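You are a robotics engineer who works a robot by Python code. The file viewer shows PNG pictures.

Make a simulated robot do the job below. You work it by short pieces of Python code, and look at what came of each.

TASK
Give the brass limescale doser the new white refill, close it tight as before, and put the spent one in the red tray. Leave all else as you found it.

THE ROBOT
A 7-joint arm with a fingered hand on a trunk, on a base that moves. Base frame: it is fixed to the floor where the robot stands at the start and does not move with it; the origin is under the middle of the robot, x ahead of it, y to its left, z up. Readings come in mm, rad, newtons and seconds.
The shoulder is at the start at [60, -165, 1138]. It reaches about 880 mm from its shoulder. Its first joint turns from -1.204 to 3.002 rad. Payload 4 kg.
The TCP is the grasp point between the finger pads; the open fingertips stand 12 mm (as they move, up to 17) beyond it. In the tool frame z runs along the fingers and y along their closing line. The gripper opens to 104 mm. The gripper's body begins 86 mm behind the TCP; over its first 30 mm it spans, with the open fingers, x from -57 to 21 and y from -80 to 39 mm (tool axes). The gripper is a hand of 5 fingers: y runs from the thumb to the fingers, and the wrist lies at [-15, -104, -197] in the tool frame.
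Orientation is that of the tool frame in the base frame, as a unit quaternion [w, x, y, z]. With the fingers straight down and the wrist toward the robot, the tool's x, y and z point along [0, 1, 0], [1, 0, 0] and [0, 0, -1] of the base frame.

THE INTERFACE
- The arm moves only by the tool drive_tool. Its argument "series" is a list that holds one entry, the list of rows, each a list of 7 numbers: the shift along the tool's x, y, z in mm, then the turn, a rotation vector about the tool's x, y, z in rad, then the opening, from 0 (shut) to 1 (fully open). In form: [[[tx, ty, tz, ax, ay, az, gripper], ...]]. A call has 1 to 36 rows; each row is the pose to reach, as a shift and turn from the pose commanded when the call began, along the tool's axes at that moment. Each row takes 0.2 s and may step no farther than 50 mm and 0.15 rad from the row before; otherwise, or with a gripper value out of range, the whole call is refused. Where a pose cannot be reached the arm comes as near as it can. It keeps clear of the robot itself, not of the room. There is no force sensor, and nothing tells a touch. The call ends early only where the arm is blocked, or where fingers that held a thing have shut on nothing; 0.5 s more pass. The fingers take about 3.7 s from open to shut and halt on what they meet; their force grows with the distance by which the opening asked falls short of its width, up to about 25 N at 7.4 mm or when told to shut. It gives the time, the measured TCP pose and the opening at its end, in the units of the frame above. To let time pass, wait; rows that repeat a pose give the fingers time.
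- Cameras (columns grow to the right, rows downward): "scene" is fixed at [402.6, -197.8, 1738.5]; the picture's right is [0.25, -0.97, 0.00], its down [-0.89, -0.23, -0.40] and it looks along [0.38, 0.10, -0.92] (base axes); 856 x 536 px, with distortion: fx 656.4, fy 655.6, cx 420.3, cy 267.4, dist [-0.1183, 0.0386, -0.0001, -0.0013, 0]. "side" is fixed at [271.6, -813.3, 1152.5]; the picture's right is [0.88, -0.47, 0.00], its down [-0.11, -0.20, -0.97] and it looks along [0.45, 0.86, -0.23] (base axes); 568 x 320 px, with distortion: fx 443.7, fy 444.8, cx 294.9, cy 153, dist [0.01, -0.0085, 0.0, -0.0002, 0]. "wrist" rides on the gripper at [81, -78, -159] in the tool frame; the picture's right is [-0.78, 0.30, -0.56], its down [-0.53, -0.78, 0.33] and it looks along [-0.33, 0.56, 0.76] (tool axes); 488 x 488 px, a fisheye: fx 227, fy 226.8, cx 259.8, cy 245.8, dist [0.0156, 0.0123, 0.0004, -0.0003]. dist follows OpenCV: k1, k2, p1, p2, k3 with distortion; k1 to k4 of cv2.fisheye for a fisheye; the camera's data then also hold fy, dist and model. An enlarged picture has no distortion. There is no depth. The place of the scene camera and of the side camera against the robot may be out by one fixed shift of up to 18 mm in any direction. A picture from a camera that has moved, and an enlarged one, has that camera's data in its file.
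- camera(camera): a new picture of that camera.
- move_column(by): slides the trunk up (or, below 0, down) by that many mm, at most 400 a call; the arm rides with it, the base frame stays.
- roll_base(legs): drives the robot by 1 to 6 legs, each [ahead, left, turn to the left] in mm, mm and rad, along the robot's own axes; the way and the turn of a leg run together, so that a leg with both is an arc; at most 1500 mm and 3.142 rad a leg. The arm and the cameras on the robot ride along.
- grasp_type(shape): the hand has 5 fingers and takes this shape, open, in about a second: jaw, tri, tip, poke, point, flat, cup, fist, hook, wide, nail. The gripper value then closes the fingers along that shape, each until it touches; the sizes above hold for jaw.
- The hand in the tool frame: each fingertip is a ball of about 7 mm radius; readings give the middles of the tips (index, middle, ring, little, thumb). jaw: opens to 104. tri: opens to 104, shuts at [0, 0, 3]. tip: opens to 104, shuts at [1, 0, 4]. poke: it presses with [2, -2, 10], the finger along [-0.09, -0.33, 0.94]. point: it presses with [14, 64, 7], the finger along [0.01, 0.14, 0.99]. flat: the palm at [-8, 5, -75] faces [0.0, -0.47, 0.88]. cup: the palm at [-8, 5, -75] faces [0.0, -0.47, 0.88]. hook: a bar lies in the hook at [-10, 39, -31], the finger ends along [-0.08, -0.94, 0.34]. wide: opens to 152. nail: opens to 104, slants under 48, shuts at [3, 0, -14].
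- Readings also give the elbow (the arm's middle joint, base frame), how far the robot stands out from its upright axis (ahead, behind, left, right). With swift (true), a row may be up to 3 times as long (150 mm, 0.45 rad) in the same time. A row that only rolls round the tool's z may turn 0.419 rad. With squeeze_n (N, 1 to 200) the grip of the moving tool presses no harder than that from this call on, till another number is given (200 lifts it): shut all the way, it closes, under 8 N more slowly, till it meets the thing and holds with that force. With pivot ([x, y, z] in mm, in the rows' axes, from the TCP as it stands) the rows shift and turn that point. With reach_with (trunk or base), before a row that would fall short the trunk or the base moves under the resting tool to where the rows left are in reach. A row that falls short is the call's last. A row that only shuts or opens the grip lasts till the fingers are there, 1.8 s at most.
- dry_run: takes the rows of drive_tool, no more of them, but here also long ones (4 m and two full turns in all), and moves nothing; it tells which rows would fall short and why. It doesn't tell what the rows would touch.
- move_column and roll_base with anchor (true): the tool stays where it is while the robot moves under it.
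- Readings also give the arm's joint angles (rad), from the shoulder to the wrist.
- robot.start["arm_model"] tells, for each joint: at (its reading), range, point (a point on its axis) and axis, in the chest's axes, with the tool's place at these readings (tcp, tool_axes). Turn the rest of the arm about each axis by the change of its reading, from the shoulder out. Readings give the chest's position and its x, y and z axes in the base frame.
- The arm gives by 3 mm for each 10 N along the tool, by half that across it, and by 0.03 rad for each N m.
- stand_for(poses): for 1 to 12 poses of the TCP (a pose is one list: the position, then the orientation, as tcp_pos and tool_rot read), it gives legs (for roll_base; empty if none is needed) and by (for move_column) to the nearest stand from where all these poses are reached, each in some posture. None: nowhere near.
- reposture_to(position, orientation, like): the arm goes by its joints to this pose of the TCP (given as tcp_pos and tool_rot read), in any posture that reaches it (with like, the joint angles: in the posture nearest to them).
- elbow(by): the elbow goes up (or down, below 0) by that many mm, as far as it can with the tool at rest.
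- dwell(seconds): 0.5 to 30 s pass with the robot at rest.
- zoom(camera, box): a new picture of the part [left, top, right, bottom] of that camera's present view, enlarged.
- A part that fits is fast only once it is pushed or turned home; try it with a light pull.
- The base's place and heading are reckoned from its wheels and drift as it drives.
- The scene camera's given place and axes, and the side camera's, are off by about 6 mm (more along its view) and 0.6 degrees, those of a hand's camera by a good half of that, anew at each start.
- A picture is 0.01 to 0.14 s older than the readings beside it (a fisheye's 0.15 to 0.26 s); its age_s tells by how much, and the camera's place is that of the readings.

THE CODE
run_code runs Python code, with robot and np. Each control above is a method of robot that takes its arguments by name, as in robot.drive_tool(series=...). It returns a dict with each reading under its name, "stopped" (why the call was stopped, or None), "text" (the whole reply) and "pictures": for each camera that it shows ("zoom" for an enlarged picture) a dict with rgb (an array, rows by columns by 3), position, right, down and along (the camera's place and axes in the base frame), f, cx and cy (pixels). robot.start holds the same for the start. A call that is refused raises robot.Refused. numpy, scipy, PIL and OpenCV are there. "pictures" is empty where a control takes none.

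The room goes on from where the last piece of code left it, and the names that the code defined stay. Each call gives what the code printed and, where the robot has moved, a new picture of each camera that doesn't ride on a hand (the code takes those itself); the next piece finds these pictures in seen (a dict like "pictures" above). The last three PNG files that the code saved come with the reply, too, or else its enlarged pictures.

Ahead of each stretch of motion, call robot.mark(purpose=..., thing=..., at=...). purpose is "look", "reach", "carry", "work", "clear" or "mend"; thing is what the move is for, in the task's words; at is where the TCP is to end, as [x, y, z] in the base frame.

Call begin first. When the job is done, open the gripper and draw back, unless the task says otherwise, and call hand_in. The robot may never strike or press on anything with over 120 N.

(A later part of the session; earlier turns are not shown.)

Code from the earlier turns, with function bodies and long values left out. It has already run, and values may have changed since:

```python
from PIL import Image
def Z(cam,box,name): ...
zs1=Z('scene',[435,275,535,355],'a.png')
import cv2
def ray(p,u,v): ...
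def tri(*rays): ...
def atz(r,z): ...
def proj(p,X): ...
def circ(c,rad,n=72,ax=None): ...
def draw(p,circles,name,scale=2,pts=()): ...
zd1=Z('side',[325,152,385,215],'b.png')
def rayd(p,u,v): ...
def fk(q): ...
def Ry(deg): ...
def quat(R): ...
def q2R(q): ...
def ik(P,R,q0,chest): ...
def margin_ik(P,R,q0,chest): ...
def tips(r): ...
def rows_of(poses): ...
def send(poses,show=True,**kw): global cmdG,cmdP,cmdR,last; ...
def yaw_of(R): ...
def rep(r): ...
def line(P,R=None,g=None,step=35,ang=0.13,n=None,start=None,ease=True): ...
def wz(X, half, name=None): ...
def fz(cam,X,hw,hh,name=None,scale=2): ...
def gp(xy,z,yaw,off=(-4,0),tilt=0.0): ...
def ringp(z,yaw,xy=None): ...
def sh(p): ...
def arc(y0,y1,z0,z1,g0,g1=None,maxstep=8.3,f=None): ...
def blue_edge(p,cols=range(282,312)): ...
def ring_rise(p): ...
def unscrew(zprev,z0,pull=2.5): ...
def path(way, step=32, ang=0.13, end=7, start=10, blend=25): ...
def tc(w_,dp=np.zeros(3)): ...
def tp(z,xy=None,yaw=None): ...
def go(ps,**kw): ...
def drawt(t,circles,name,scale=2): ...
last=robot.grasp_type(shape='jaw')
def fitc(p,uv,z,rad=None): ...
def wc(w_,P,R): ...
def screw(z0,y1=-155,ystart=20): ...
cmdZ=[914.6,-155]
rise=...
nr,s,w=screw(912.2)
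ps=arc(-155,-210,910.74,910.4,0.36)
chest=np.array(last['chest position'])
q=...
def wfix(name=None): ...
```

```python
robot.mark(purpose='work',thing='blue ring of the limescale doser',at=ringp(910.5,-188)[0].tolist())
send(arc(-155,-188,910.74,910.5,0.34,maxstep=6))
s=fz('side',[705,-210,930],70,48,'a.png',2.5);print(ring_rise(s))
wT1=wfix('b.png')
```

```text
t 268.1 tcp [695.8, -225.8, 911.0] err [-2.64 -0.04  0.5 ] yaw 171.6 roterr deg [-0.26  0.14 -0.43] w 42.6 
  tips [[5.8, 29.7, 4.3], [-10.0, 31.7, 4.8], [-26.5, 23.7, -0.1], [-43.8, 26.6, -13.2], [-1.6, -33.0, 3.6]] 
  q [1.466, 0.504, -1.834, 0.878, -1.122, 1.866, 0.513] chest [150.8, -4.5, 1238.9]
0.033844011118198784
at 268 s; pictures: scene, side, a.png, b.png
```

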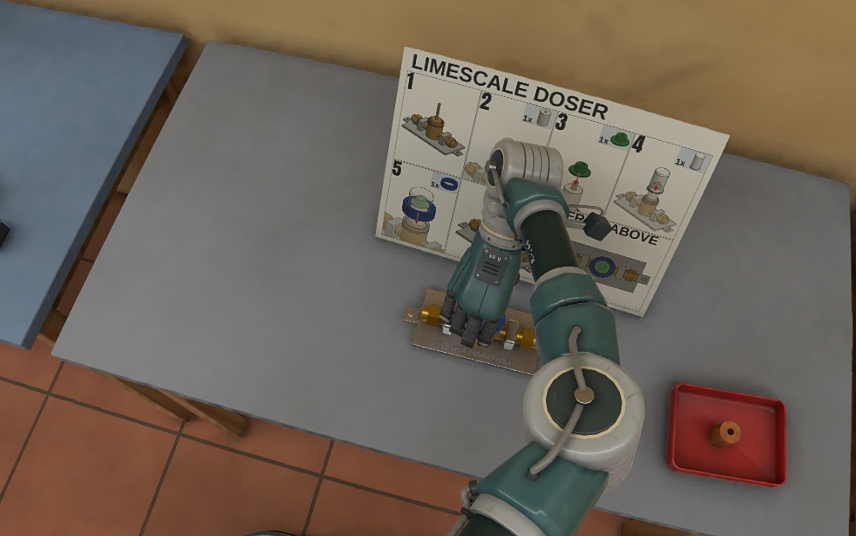

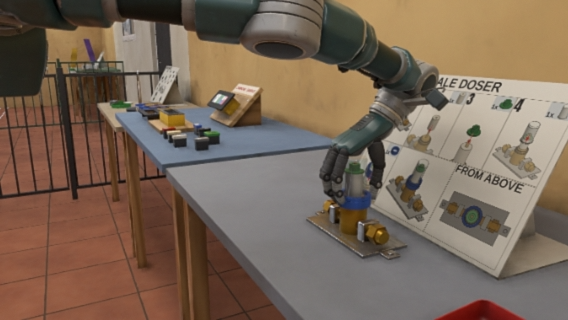

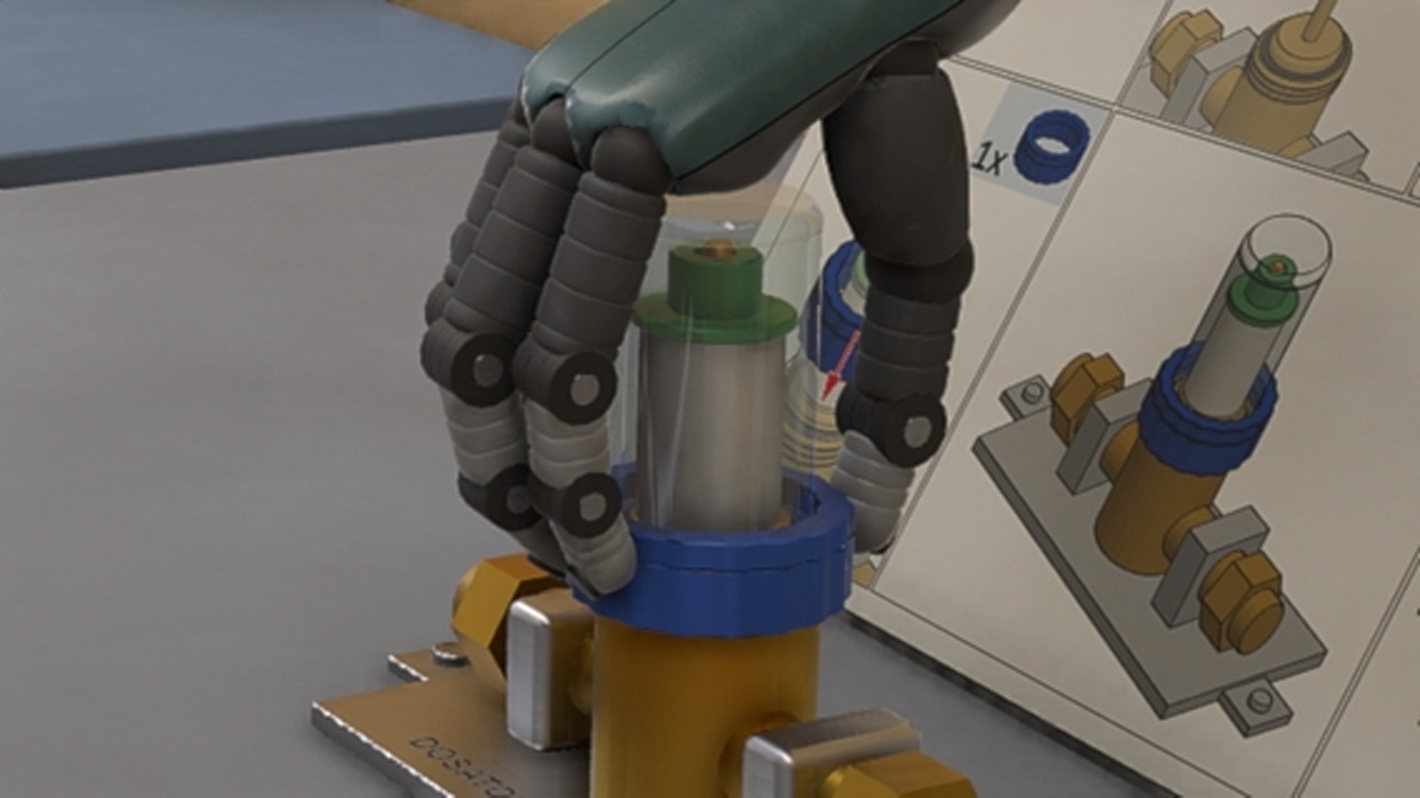

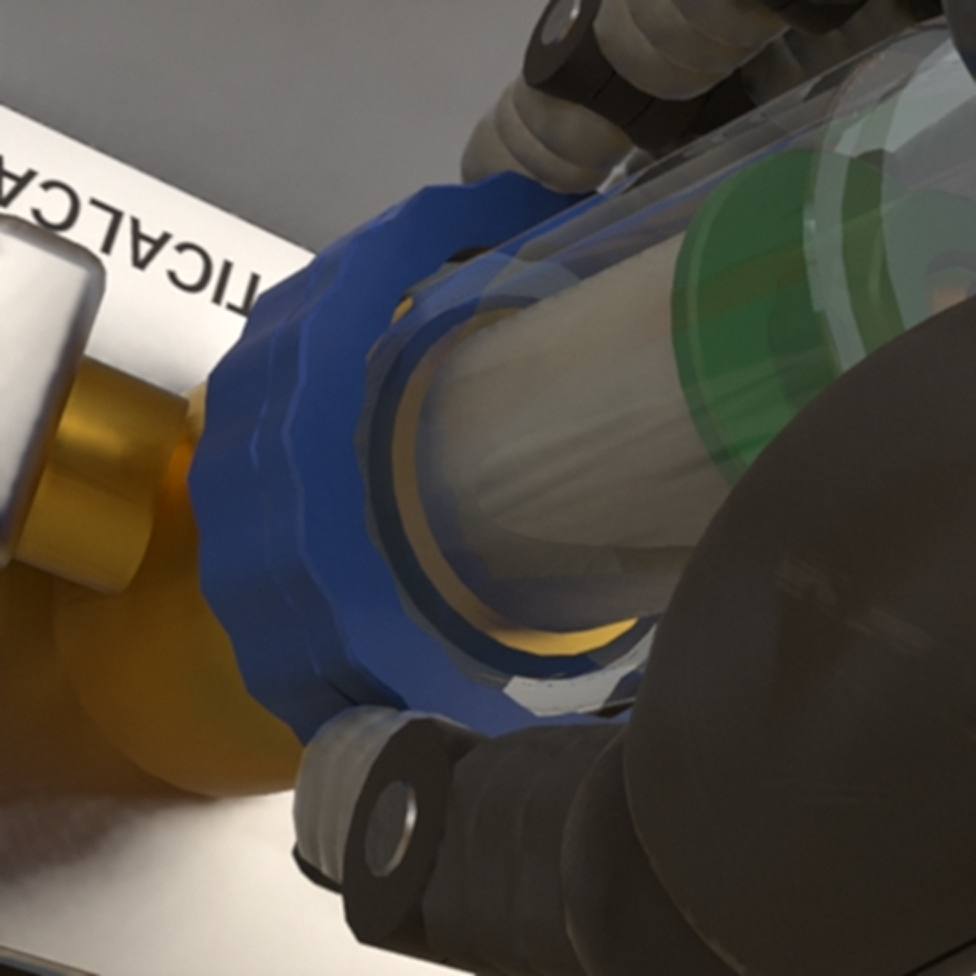

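```python
zk1=fz('side',[705,-210,900],36,22)
send([(*ringp(910.5,a),0.34) for a in (-190.5,-193.5,-196,-197)])
s=fz('side',[705,-210,930],70,48);print(ring_rise(s))
zk2=fz('side',[705,-210,900],36,22)
Image.fromarray(np.vstack([zk1['rgb'],zk2['rgb']])).resize((1136,1276),Image.BICUBIC).save('a.png')
wT2=wfix('b.png')
```

```text
t 269.0 tcp [695.0, -224.7, 910.7] err [-2.83  0.93  0.2 ] yaw 163.2 roterr deg [-0.4   0.44  0.17] w 42.3 
  tips [[7.3, 29.9, 4.4], [-10.5, 31.3, 3.8], [-26.5, 23.7, -0.1], [-43.8, 26.6, -13.2], [-0.8, -33.7, 3.0]] 
  q [1.456, 0.531, -1.81, 0.876, -1.072, 1.834, 0.63] chest [150.8, -4.5, 1238.9]
-0.008143180954680881
at 269 s; pictures: scene, side, a.png, b.png
```

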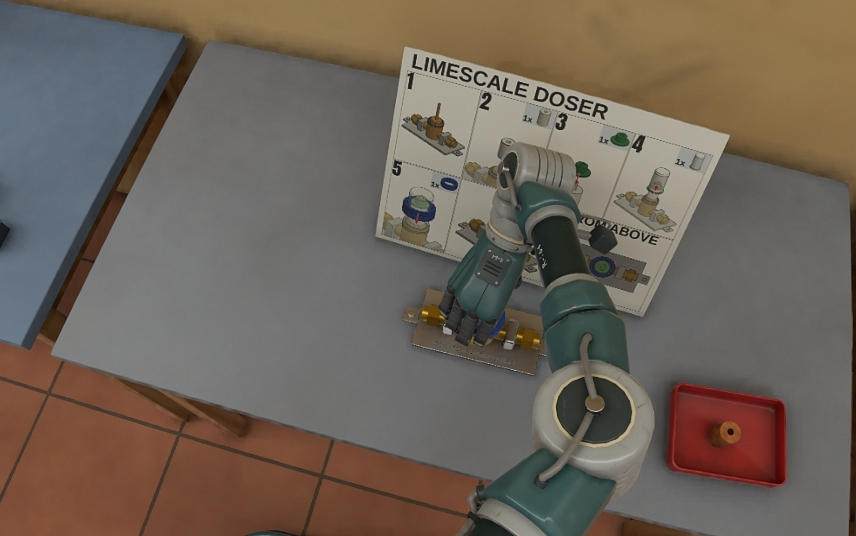

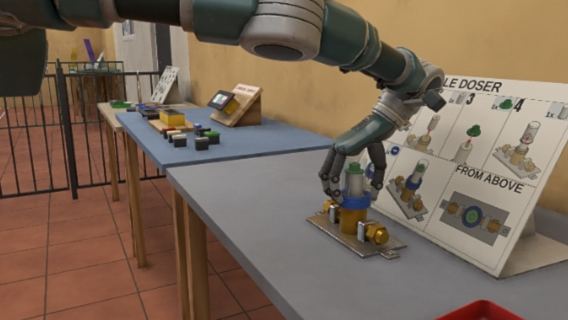

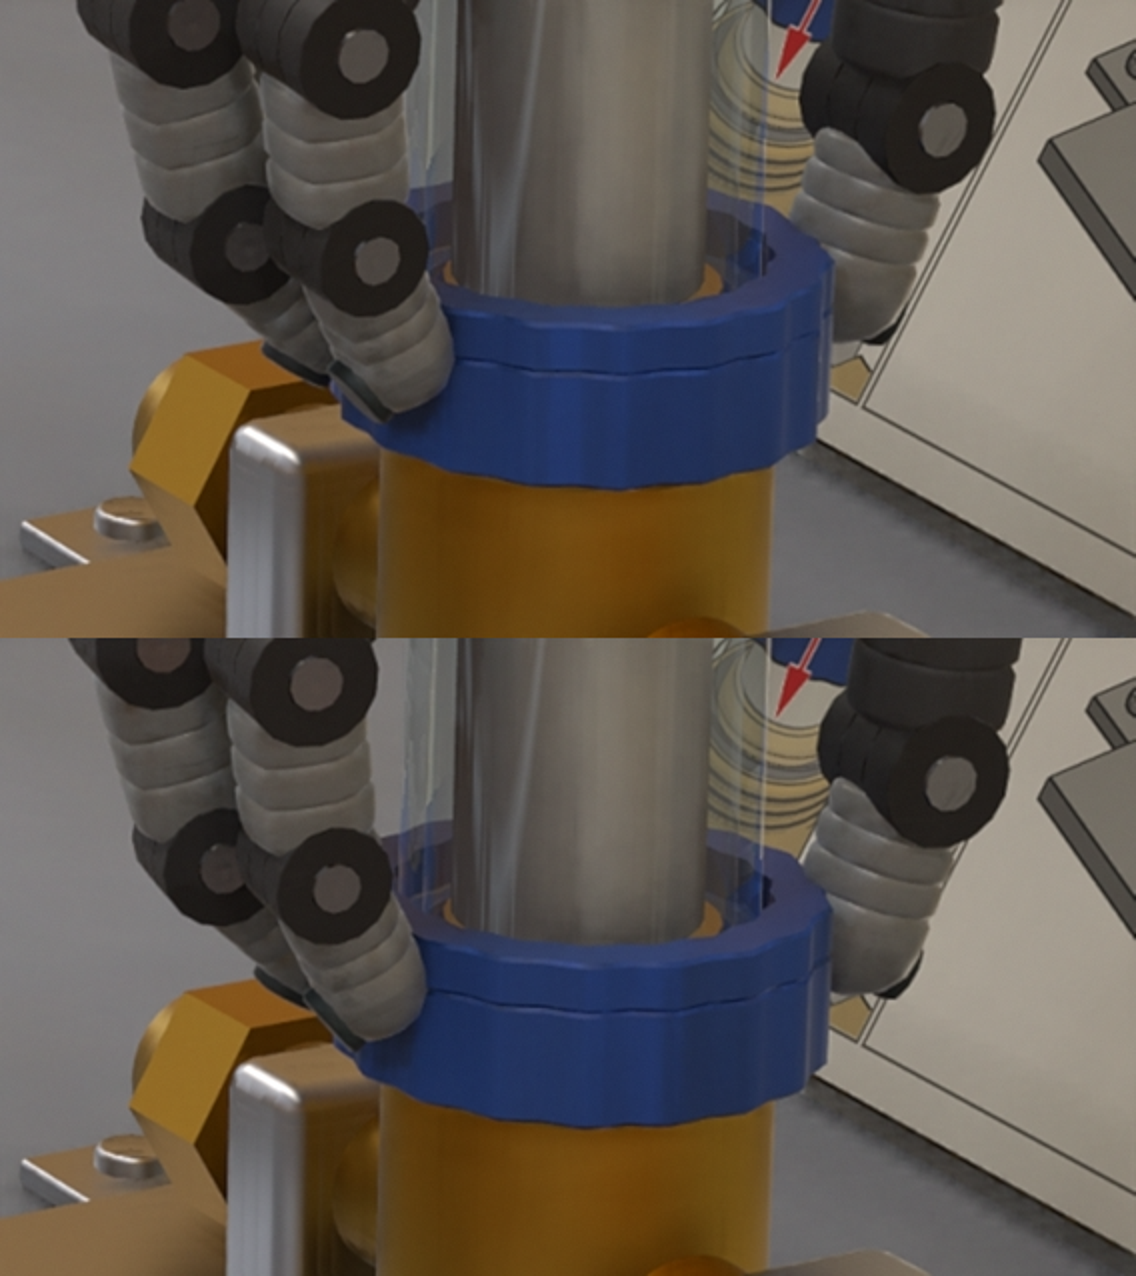

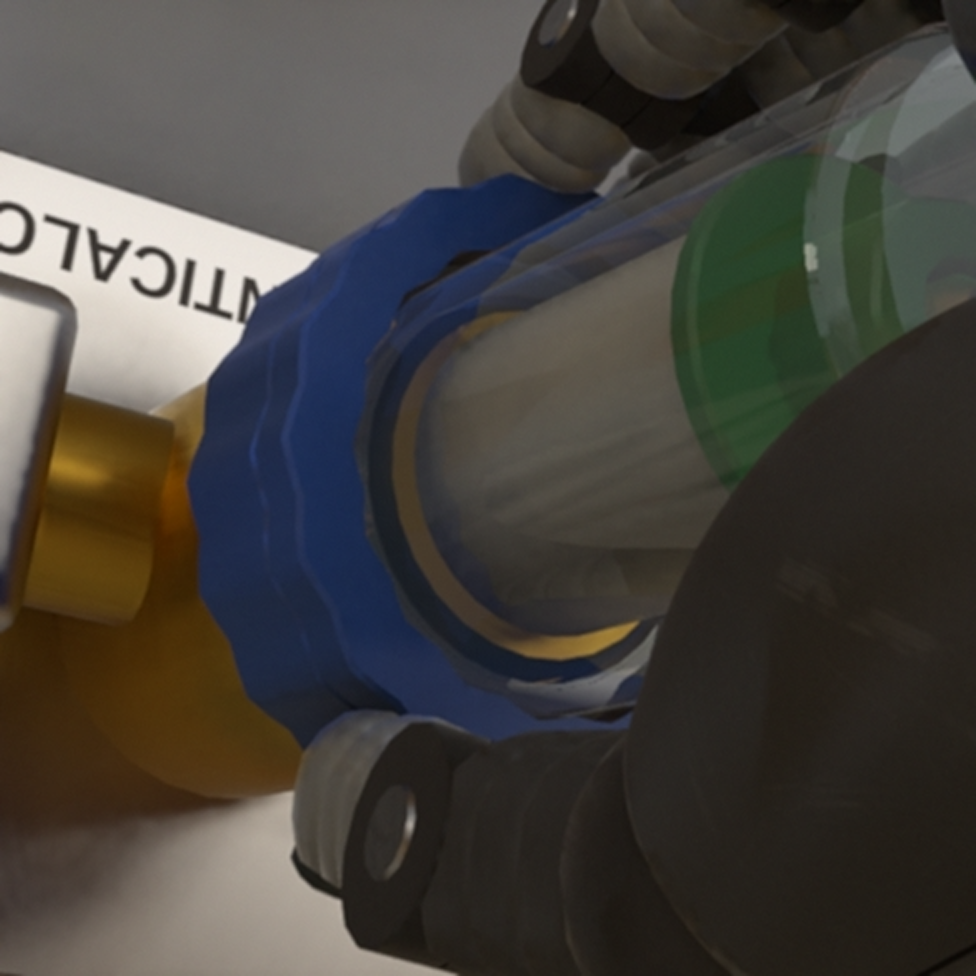

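```python
zn=robot.zoom(camera='side',box=[325,152,385,215])['pictures']['zoom']
def edgeprof(p,cols,lo_,hi_):
    im=p['rgb'].astype(float);b=im[...,2]-im[...,0];out=[]
    for c in cols:
        col=b[:,c];idx=np.where(col>20)[0];i=idx[(idx<hi_)&(idx>lo_)].max()
        hi=col[i-6:i-3].mean();lo=col[i+4:i+7].mean()
        out.append(i-3+np.clip((col[i-3:i+5]-lo)/(hi-lo),0,1).sum())
    return np.array(out)
cols=range(228,342)
e0=edgeprof(zd1,cols,250,305);e1=edgeprof(zn,cols,250,305)
ppm=proj(sh(zn),[680,-246,895])[0,1]-proj(sh(zn),[680,-246,896])[0,1]
print('rise mm',(e0-e1).mean()/ppm,ppm)
crop=lambda p:cv2.resize(p['rgb'][180:305,180:380],None,fx=5,fy=5,interpolation=cv2.INTER_CUBIC)
Image.fromarray(np.vstack([crop(zd1),crop(zn)])).save('a.png')
```

```text
rise mm -0.08773974501344611 2.8461054665796723
at 269 s; pictures: a.png
```

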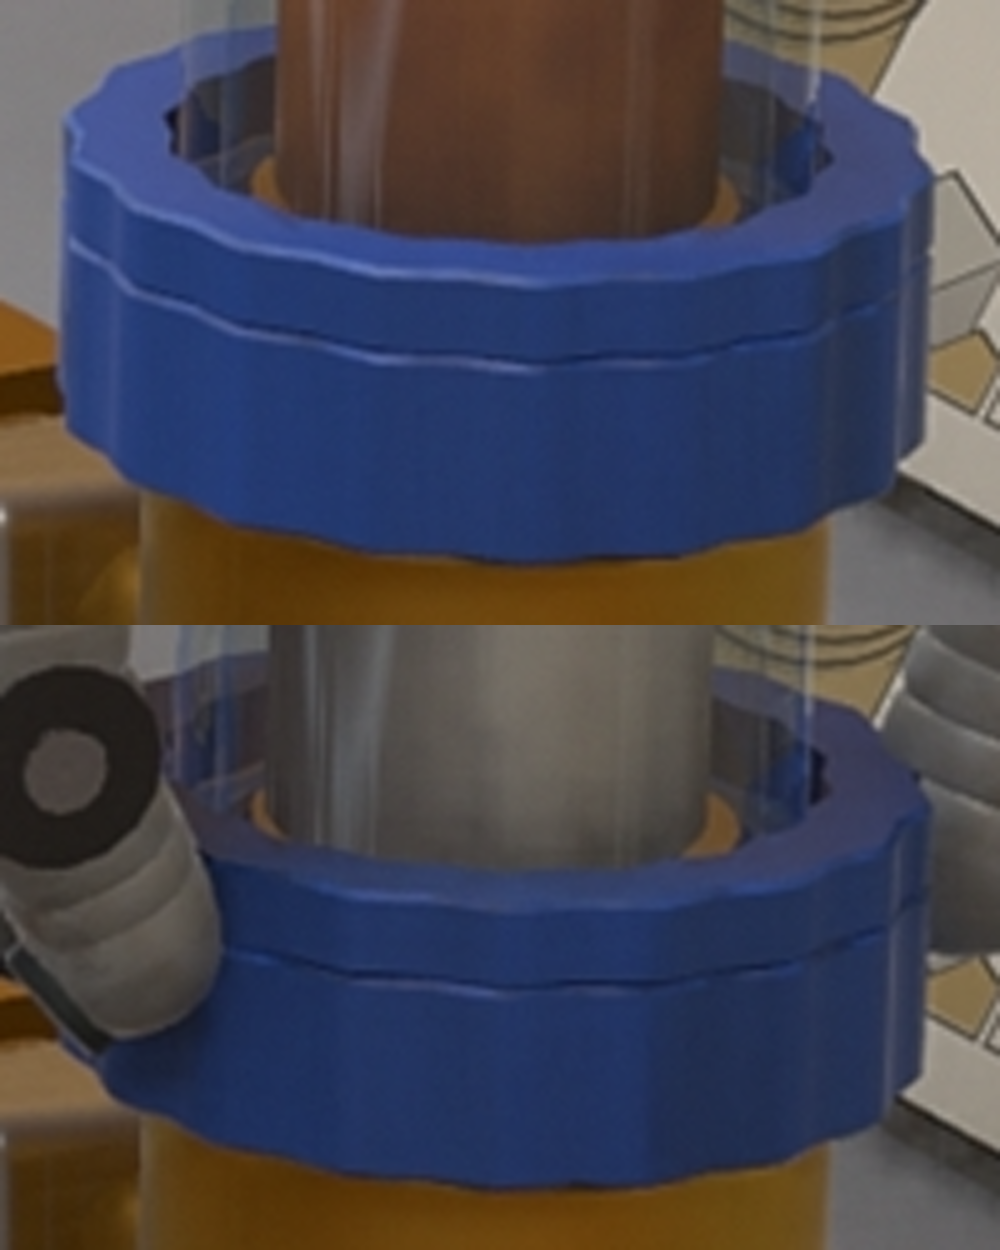

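```python
send([(*ringp(910.5,a),0.34) for a in (-199.5,-202,-204)])
s=fz('side',[705,-210,930],70,48);print(ring_rise(s))
zk3=fz('side',[705,-210,900],36,22)
Image.fromarray(np.vstack([zk2['rgb'],zk3['rgb']])).resize((1136,1276),Image.BICUBIC).save('a.png')
wT3=wfix('b.png')
```

```text
t 270.2 tcp [694.5, -224.3, 910.6] err [-2.87  1.15  0.1 ] yaw 155.9 roterr deg [-0.21  0.12 -0.08] w 42.2 
  tips [[7.3, 29.9, 4.4], [-10.5, 31.3, 3.8], [-26.5, 23.7, -0.1], [-43.8, 26.6, -13.2], [-1.7, -34.4, 3.0]] 
  q [1.464, 0.559, -1.834, 0.89, -0.997, 1.775, 0.721] chest [149.9, -4.3, 1238.6]
-0.026821752599319584
at 270 s; pictures: scene, side, a.png, b.png
```

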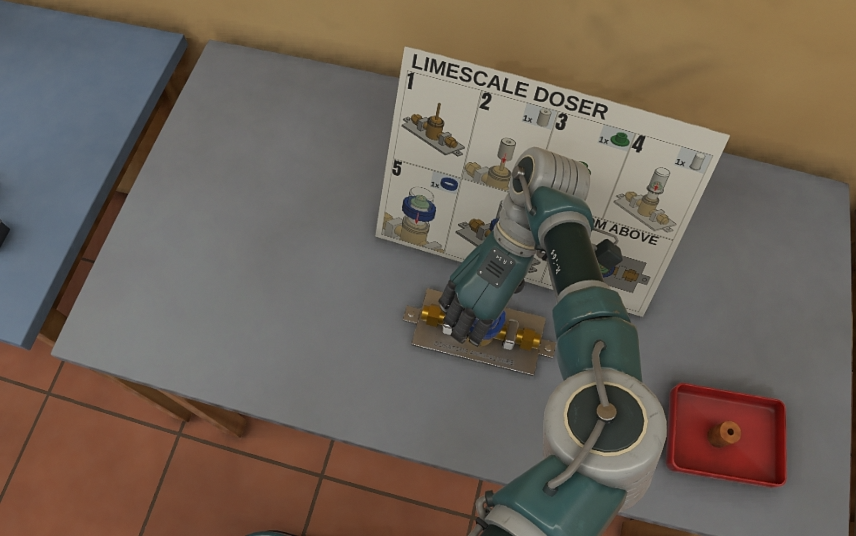

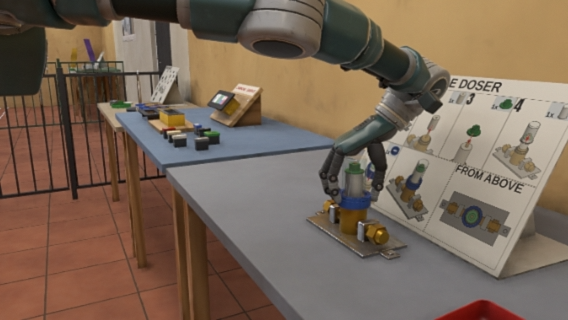

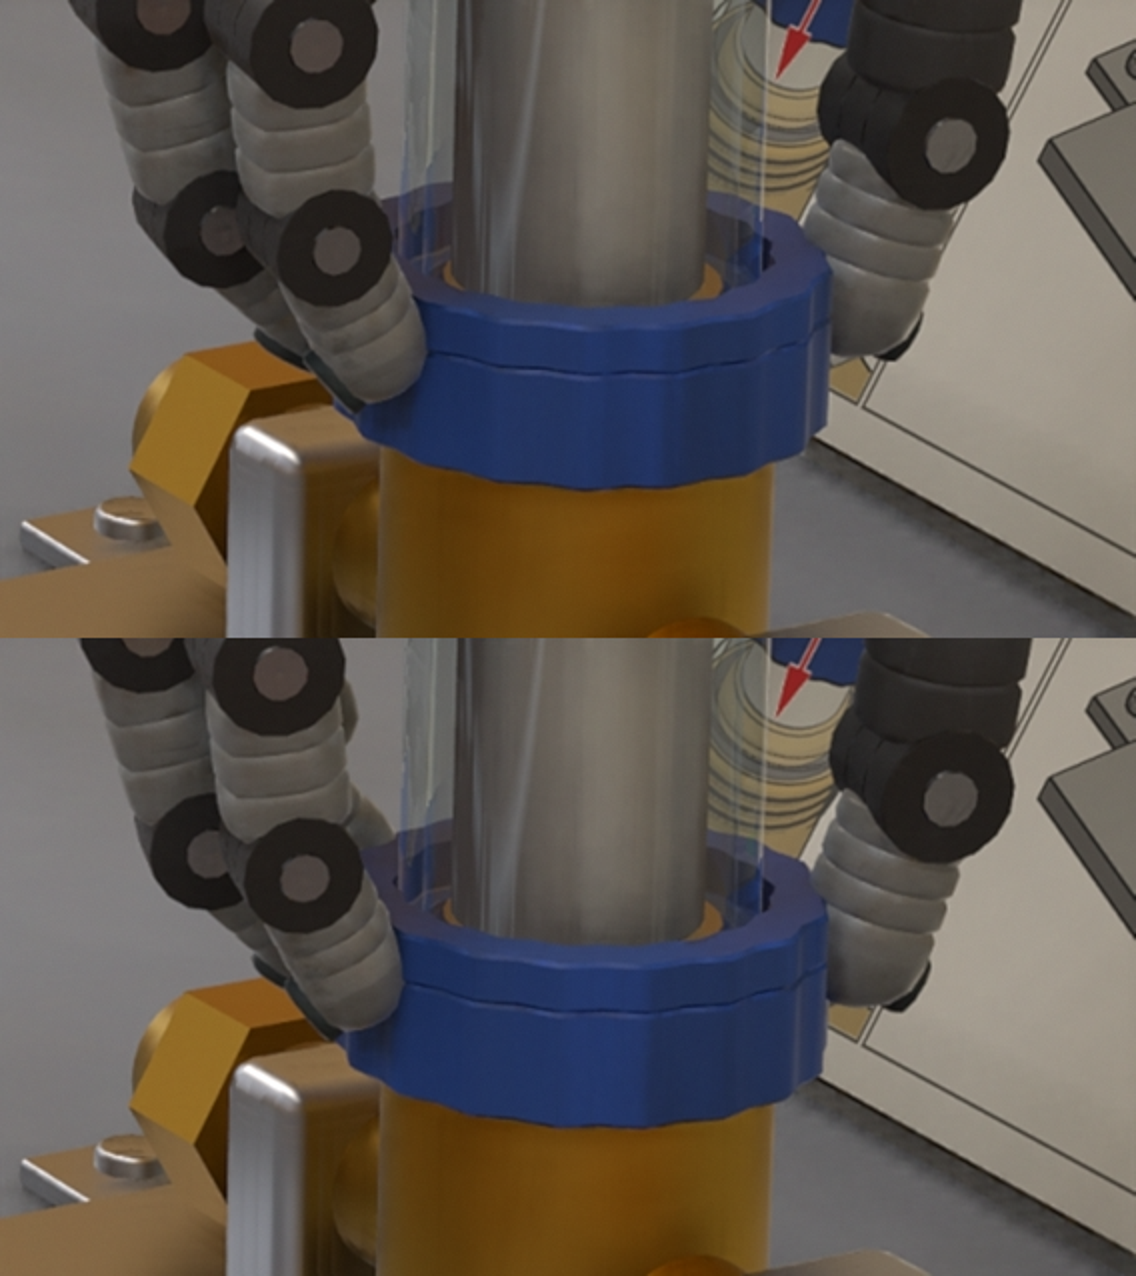

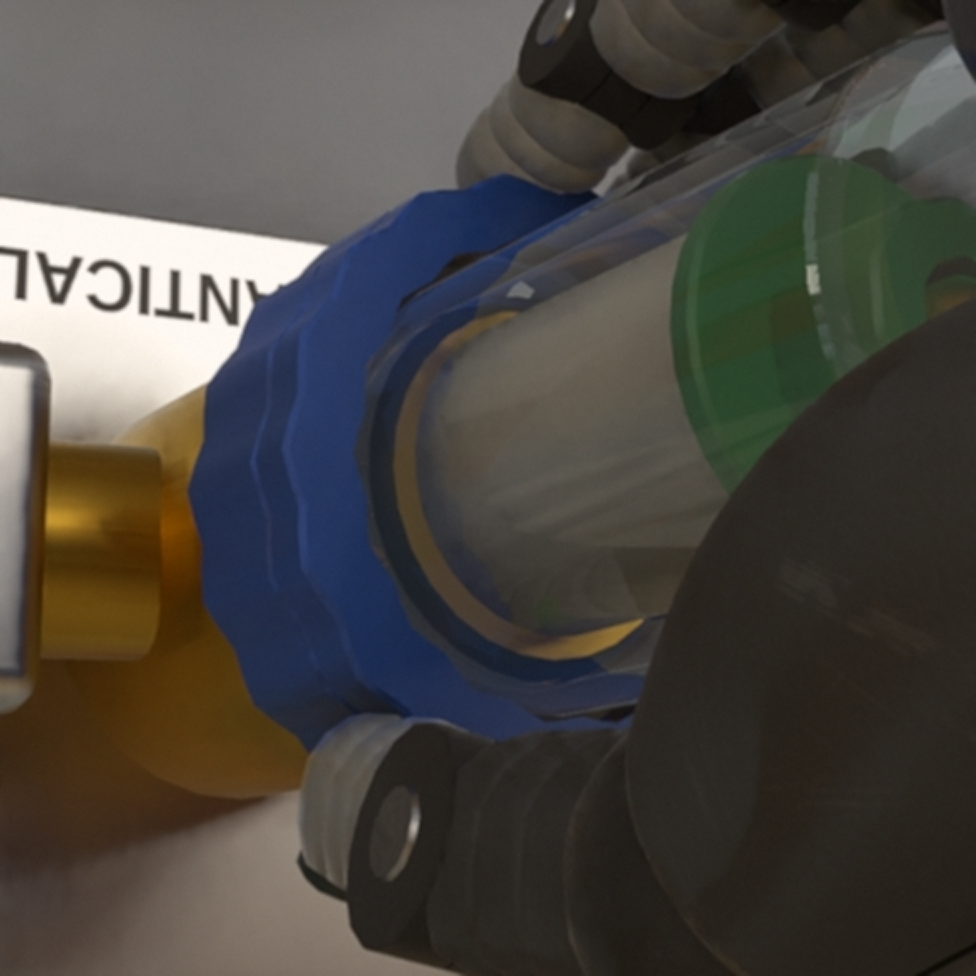

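```python
vals=[]
for i in range(4):
    zn=robot.zoom(camera='side',box=[325,152,385,215])['pictures']['zoom']
    e1=edgeprof(zn,cols,250,305);vals.append((e0-e1).mean()/ppm)
print(np.array(vals)*100)
def chroma_edge(p,cols):
    im=(p['rgb']/255.)**2.2;out=[]
    for c in cols:
        col=im[:,c];b=col[:,2]-col[:,0];idx=np.where(b>0.01)[0];i=idx[(idx<305)&(idx>250)].max()
        A=col[i-6:i-3,2].mean();B=col[i+4:i+7,2].mean()
        out.append(i-3+((col[i-3:i+5,2]-B)/(A-B)).sum())
    return np.array(out)
print((chroma_edge(zd1,cols)-chroma_edge(zn,cols)).mean()/ppm)
Image.fromarray(np.vstack([crop(zd1),crop(zn)])).save('a.png')
```

```text
[-12.12 -12.05 -12.07 -12.25]
-0.13622478665544613
at 270 s; pictures: a.png
```

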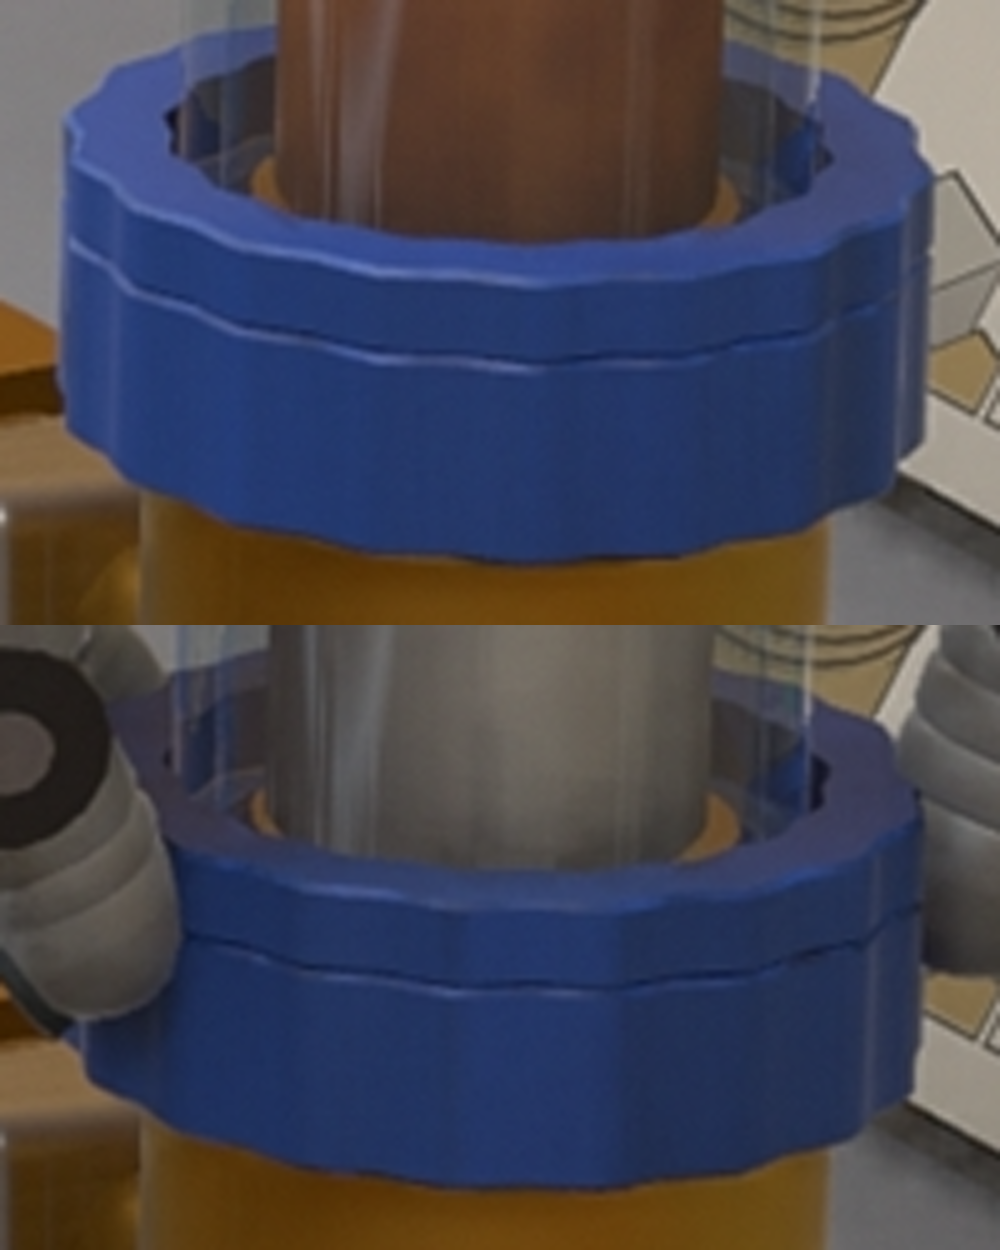

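```python
Pend,Rend=ringp(1085,-165,[600,-380])
robot.mark(purpose='clear',thing='limescale doser',at=Pend.tolist())
send([(*ringp(910.5,-204),0.74)],show=False)
go(path([(*ringp(1035,-204),.85),(Pend,Rend,1.0)],start=8,end=8))
f1=fz('side',[705,-210,915],75,52,'a.png',2.5)
f2=robot.zoom(camera='scene',box=[435,275,535,355])['pictures']['zoom']
Image.fromarray(np.vstack([zs1['rgb'],f2['rgb']])).save('b.png')
zn=robot.zoom(camera='side',box=[325,152,385,215])['pictures']['zoom']
print((e0-edgeprof(zn,cols,250,305)).mean()/ppm)
Image.fromarray(np.vstack([zd1['rgb'],zn['rgb']])).resize((1136,1276),Image.BICUBIC).save('c.png')
```

```text
t 275.0 tcp [598.3, -381.6, 1085.0] err [-2.74  2.26  0.  ] yaw -165.0 roterr deg [0.18 0.16 0.04] w 100.7 
  tips [[5.4, 54.0, 4.0], [-10.8, 58.7, 3.1], [-26.4, 58.9, 1.6], [-42.4, 53.5, -16.8], [0.5, -59.7, 0.2]] 
  q [2.154, 0.911, -2.339, 1.443, -1.124, 2.016, 0.094] chest [149.1, -4.2, 1237.1]
-0.0835701257742816
at 275 s; pictures: scene, side, a.png, b.png, c.png
```

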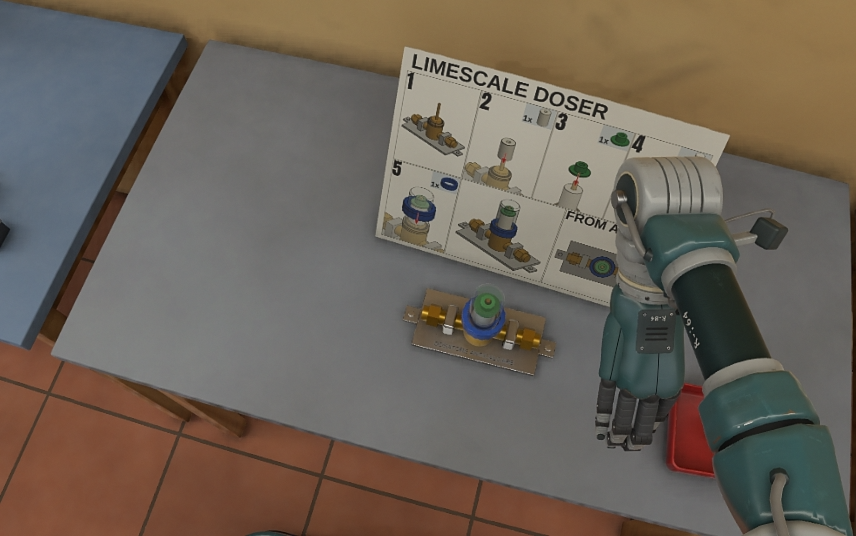

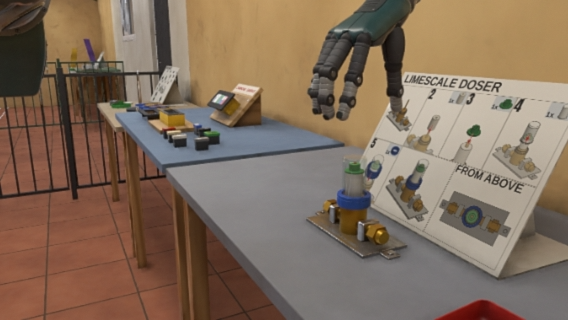

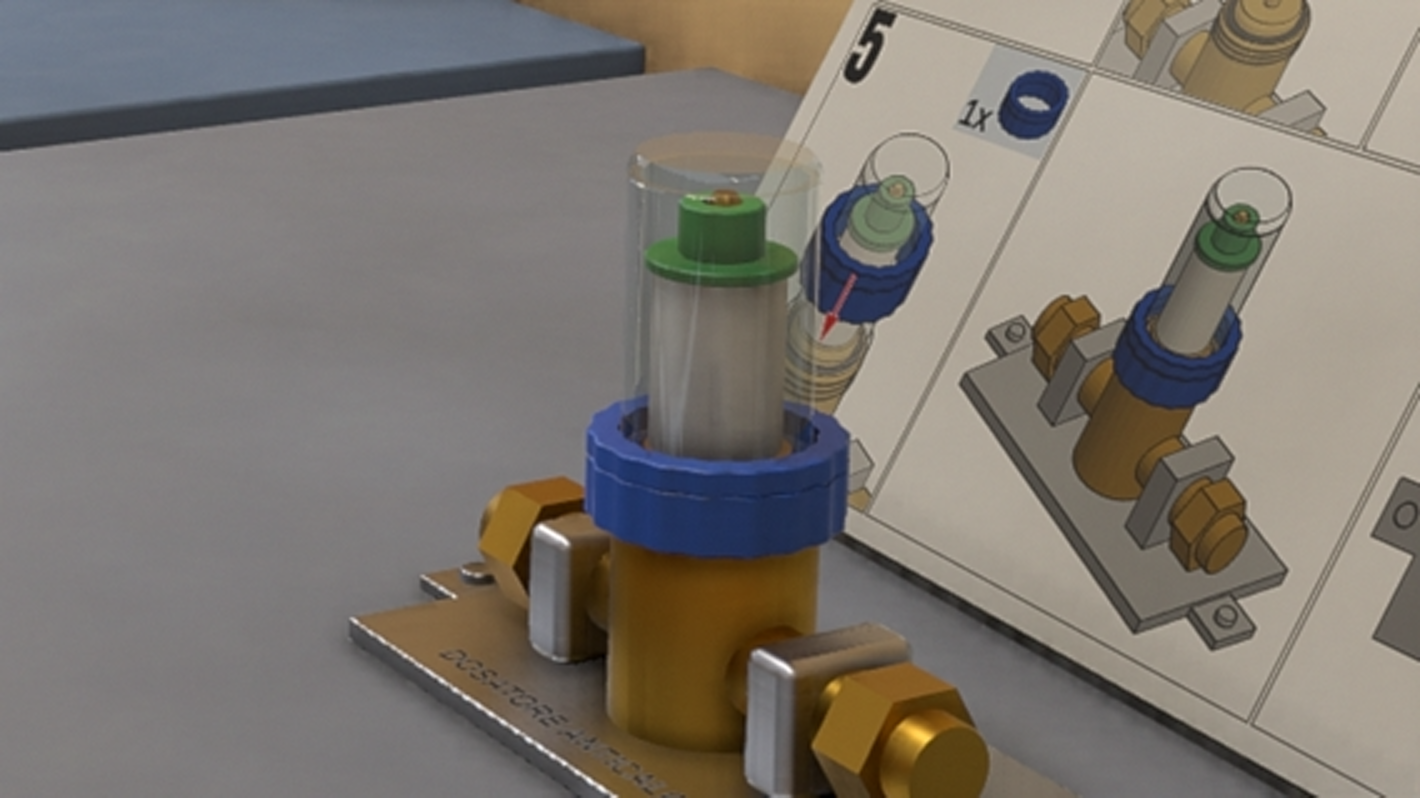

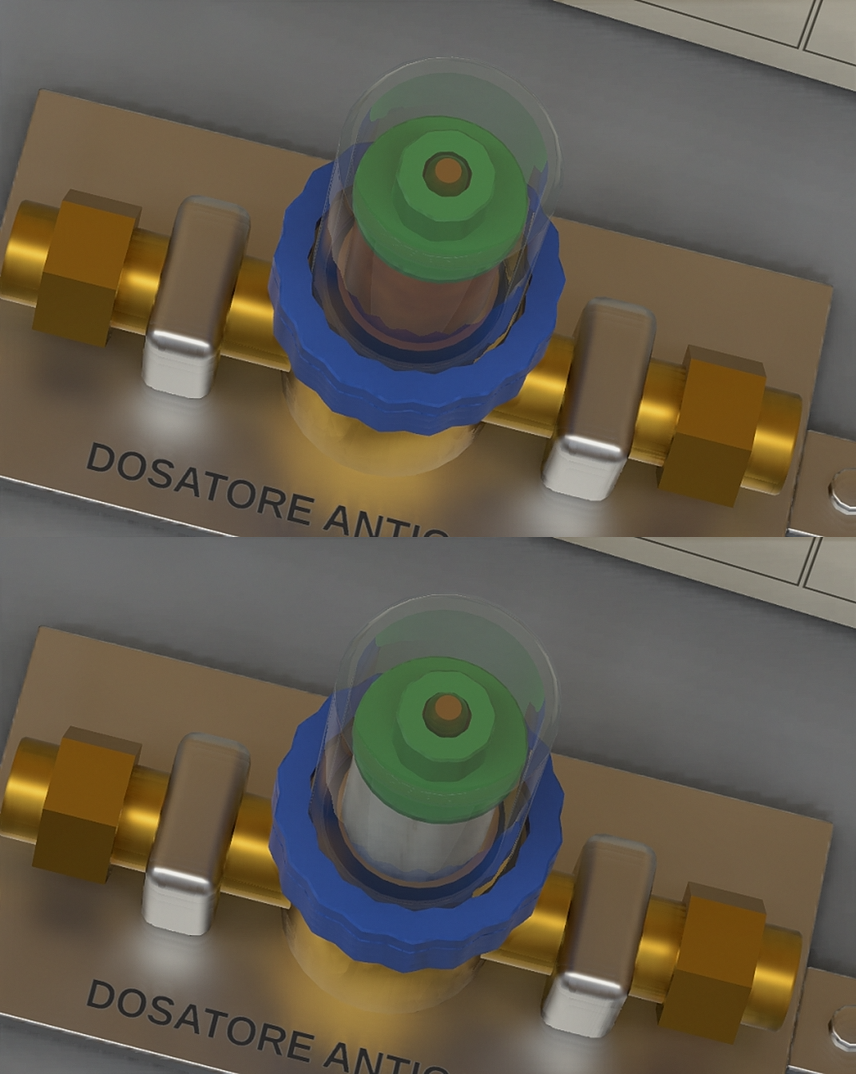

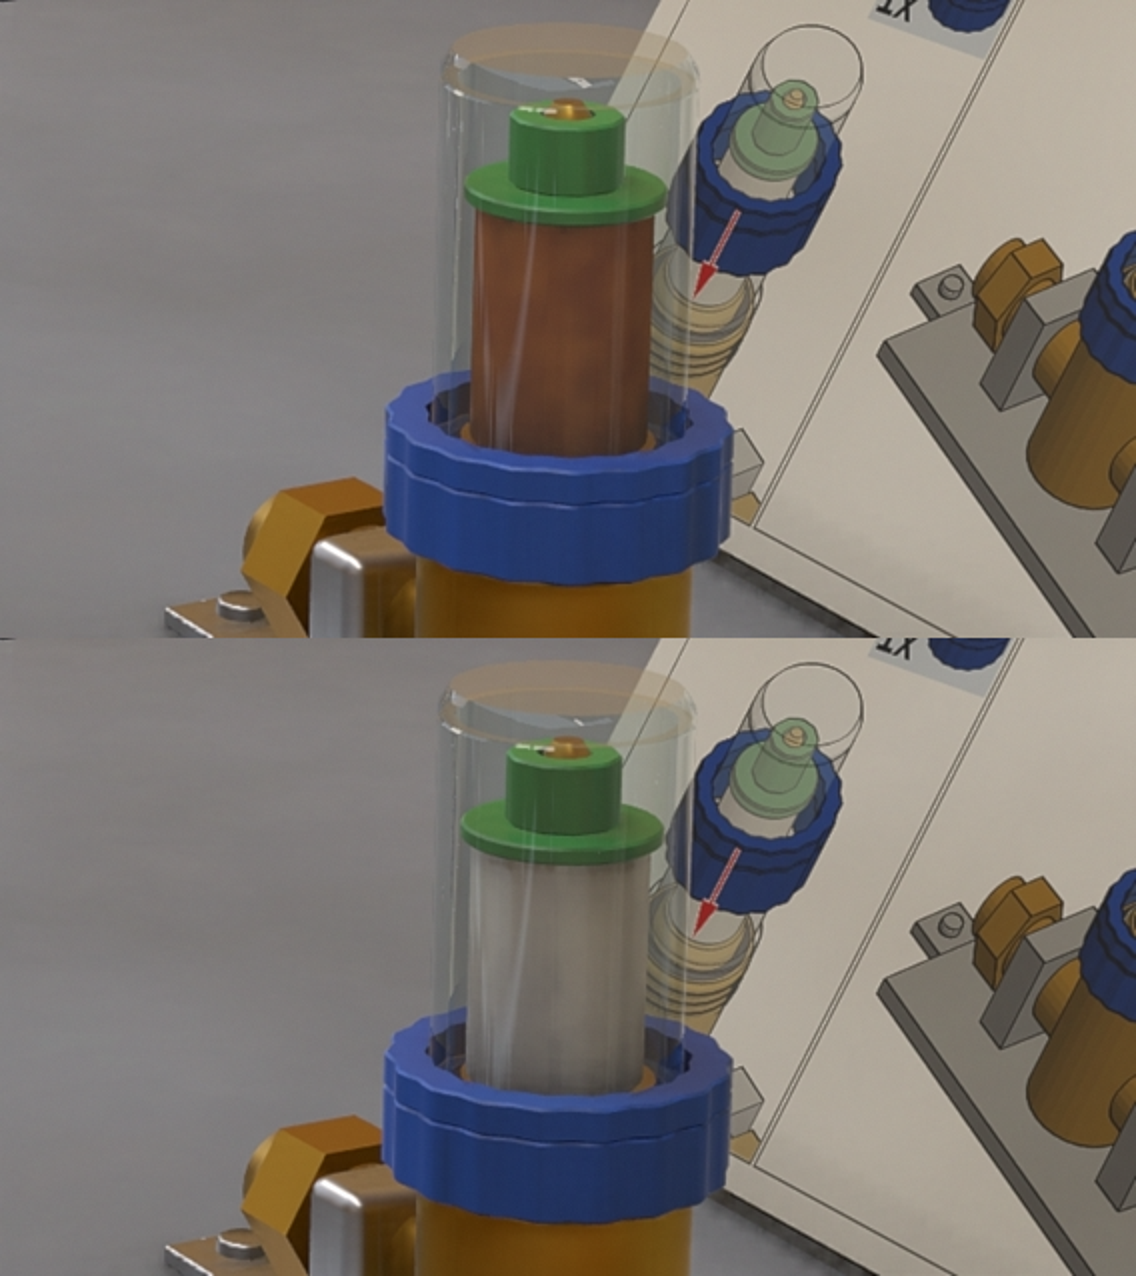

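```python
w=robot.camera(camera='wrist')['pictures']['wrist']
Image.fromarray(w['rgb']).resize((976,976),Image.BICUBIC).save('a.png')
```

```text
at 275 s; pictures: a.png
```

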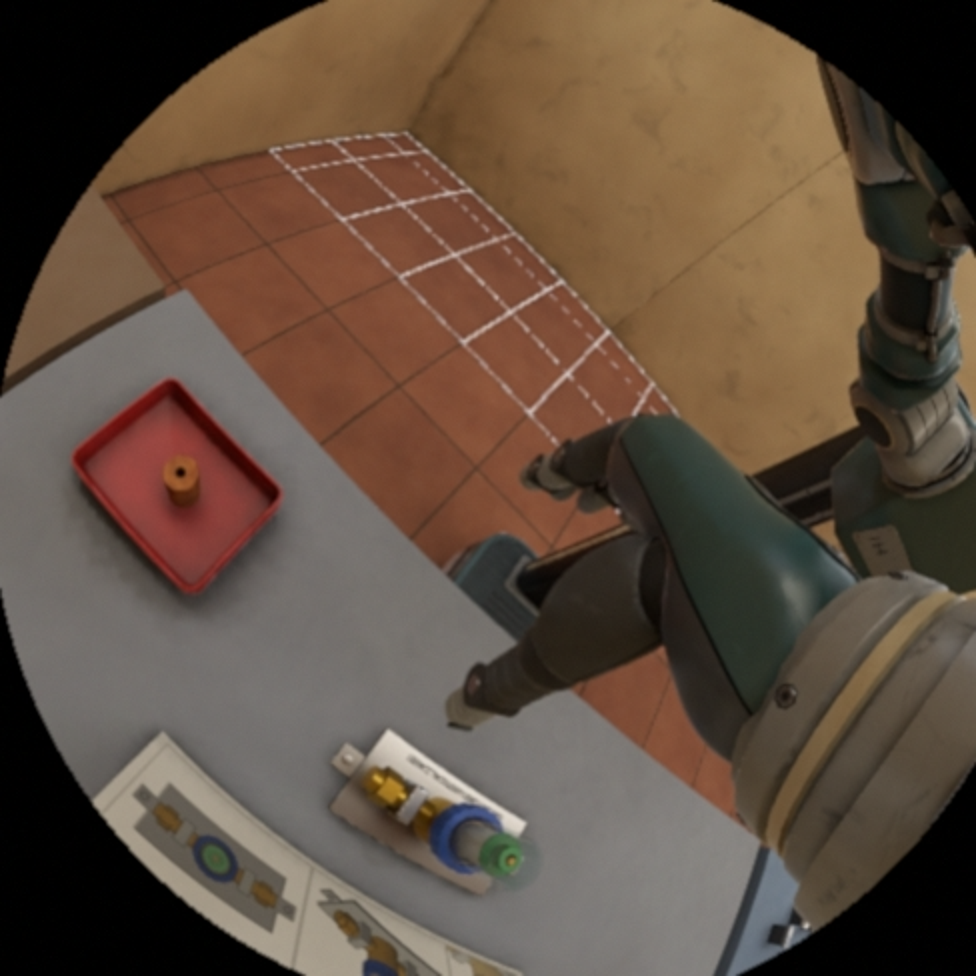

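Request:
hand_in()

```text
Handed in.
```

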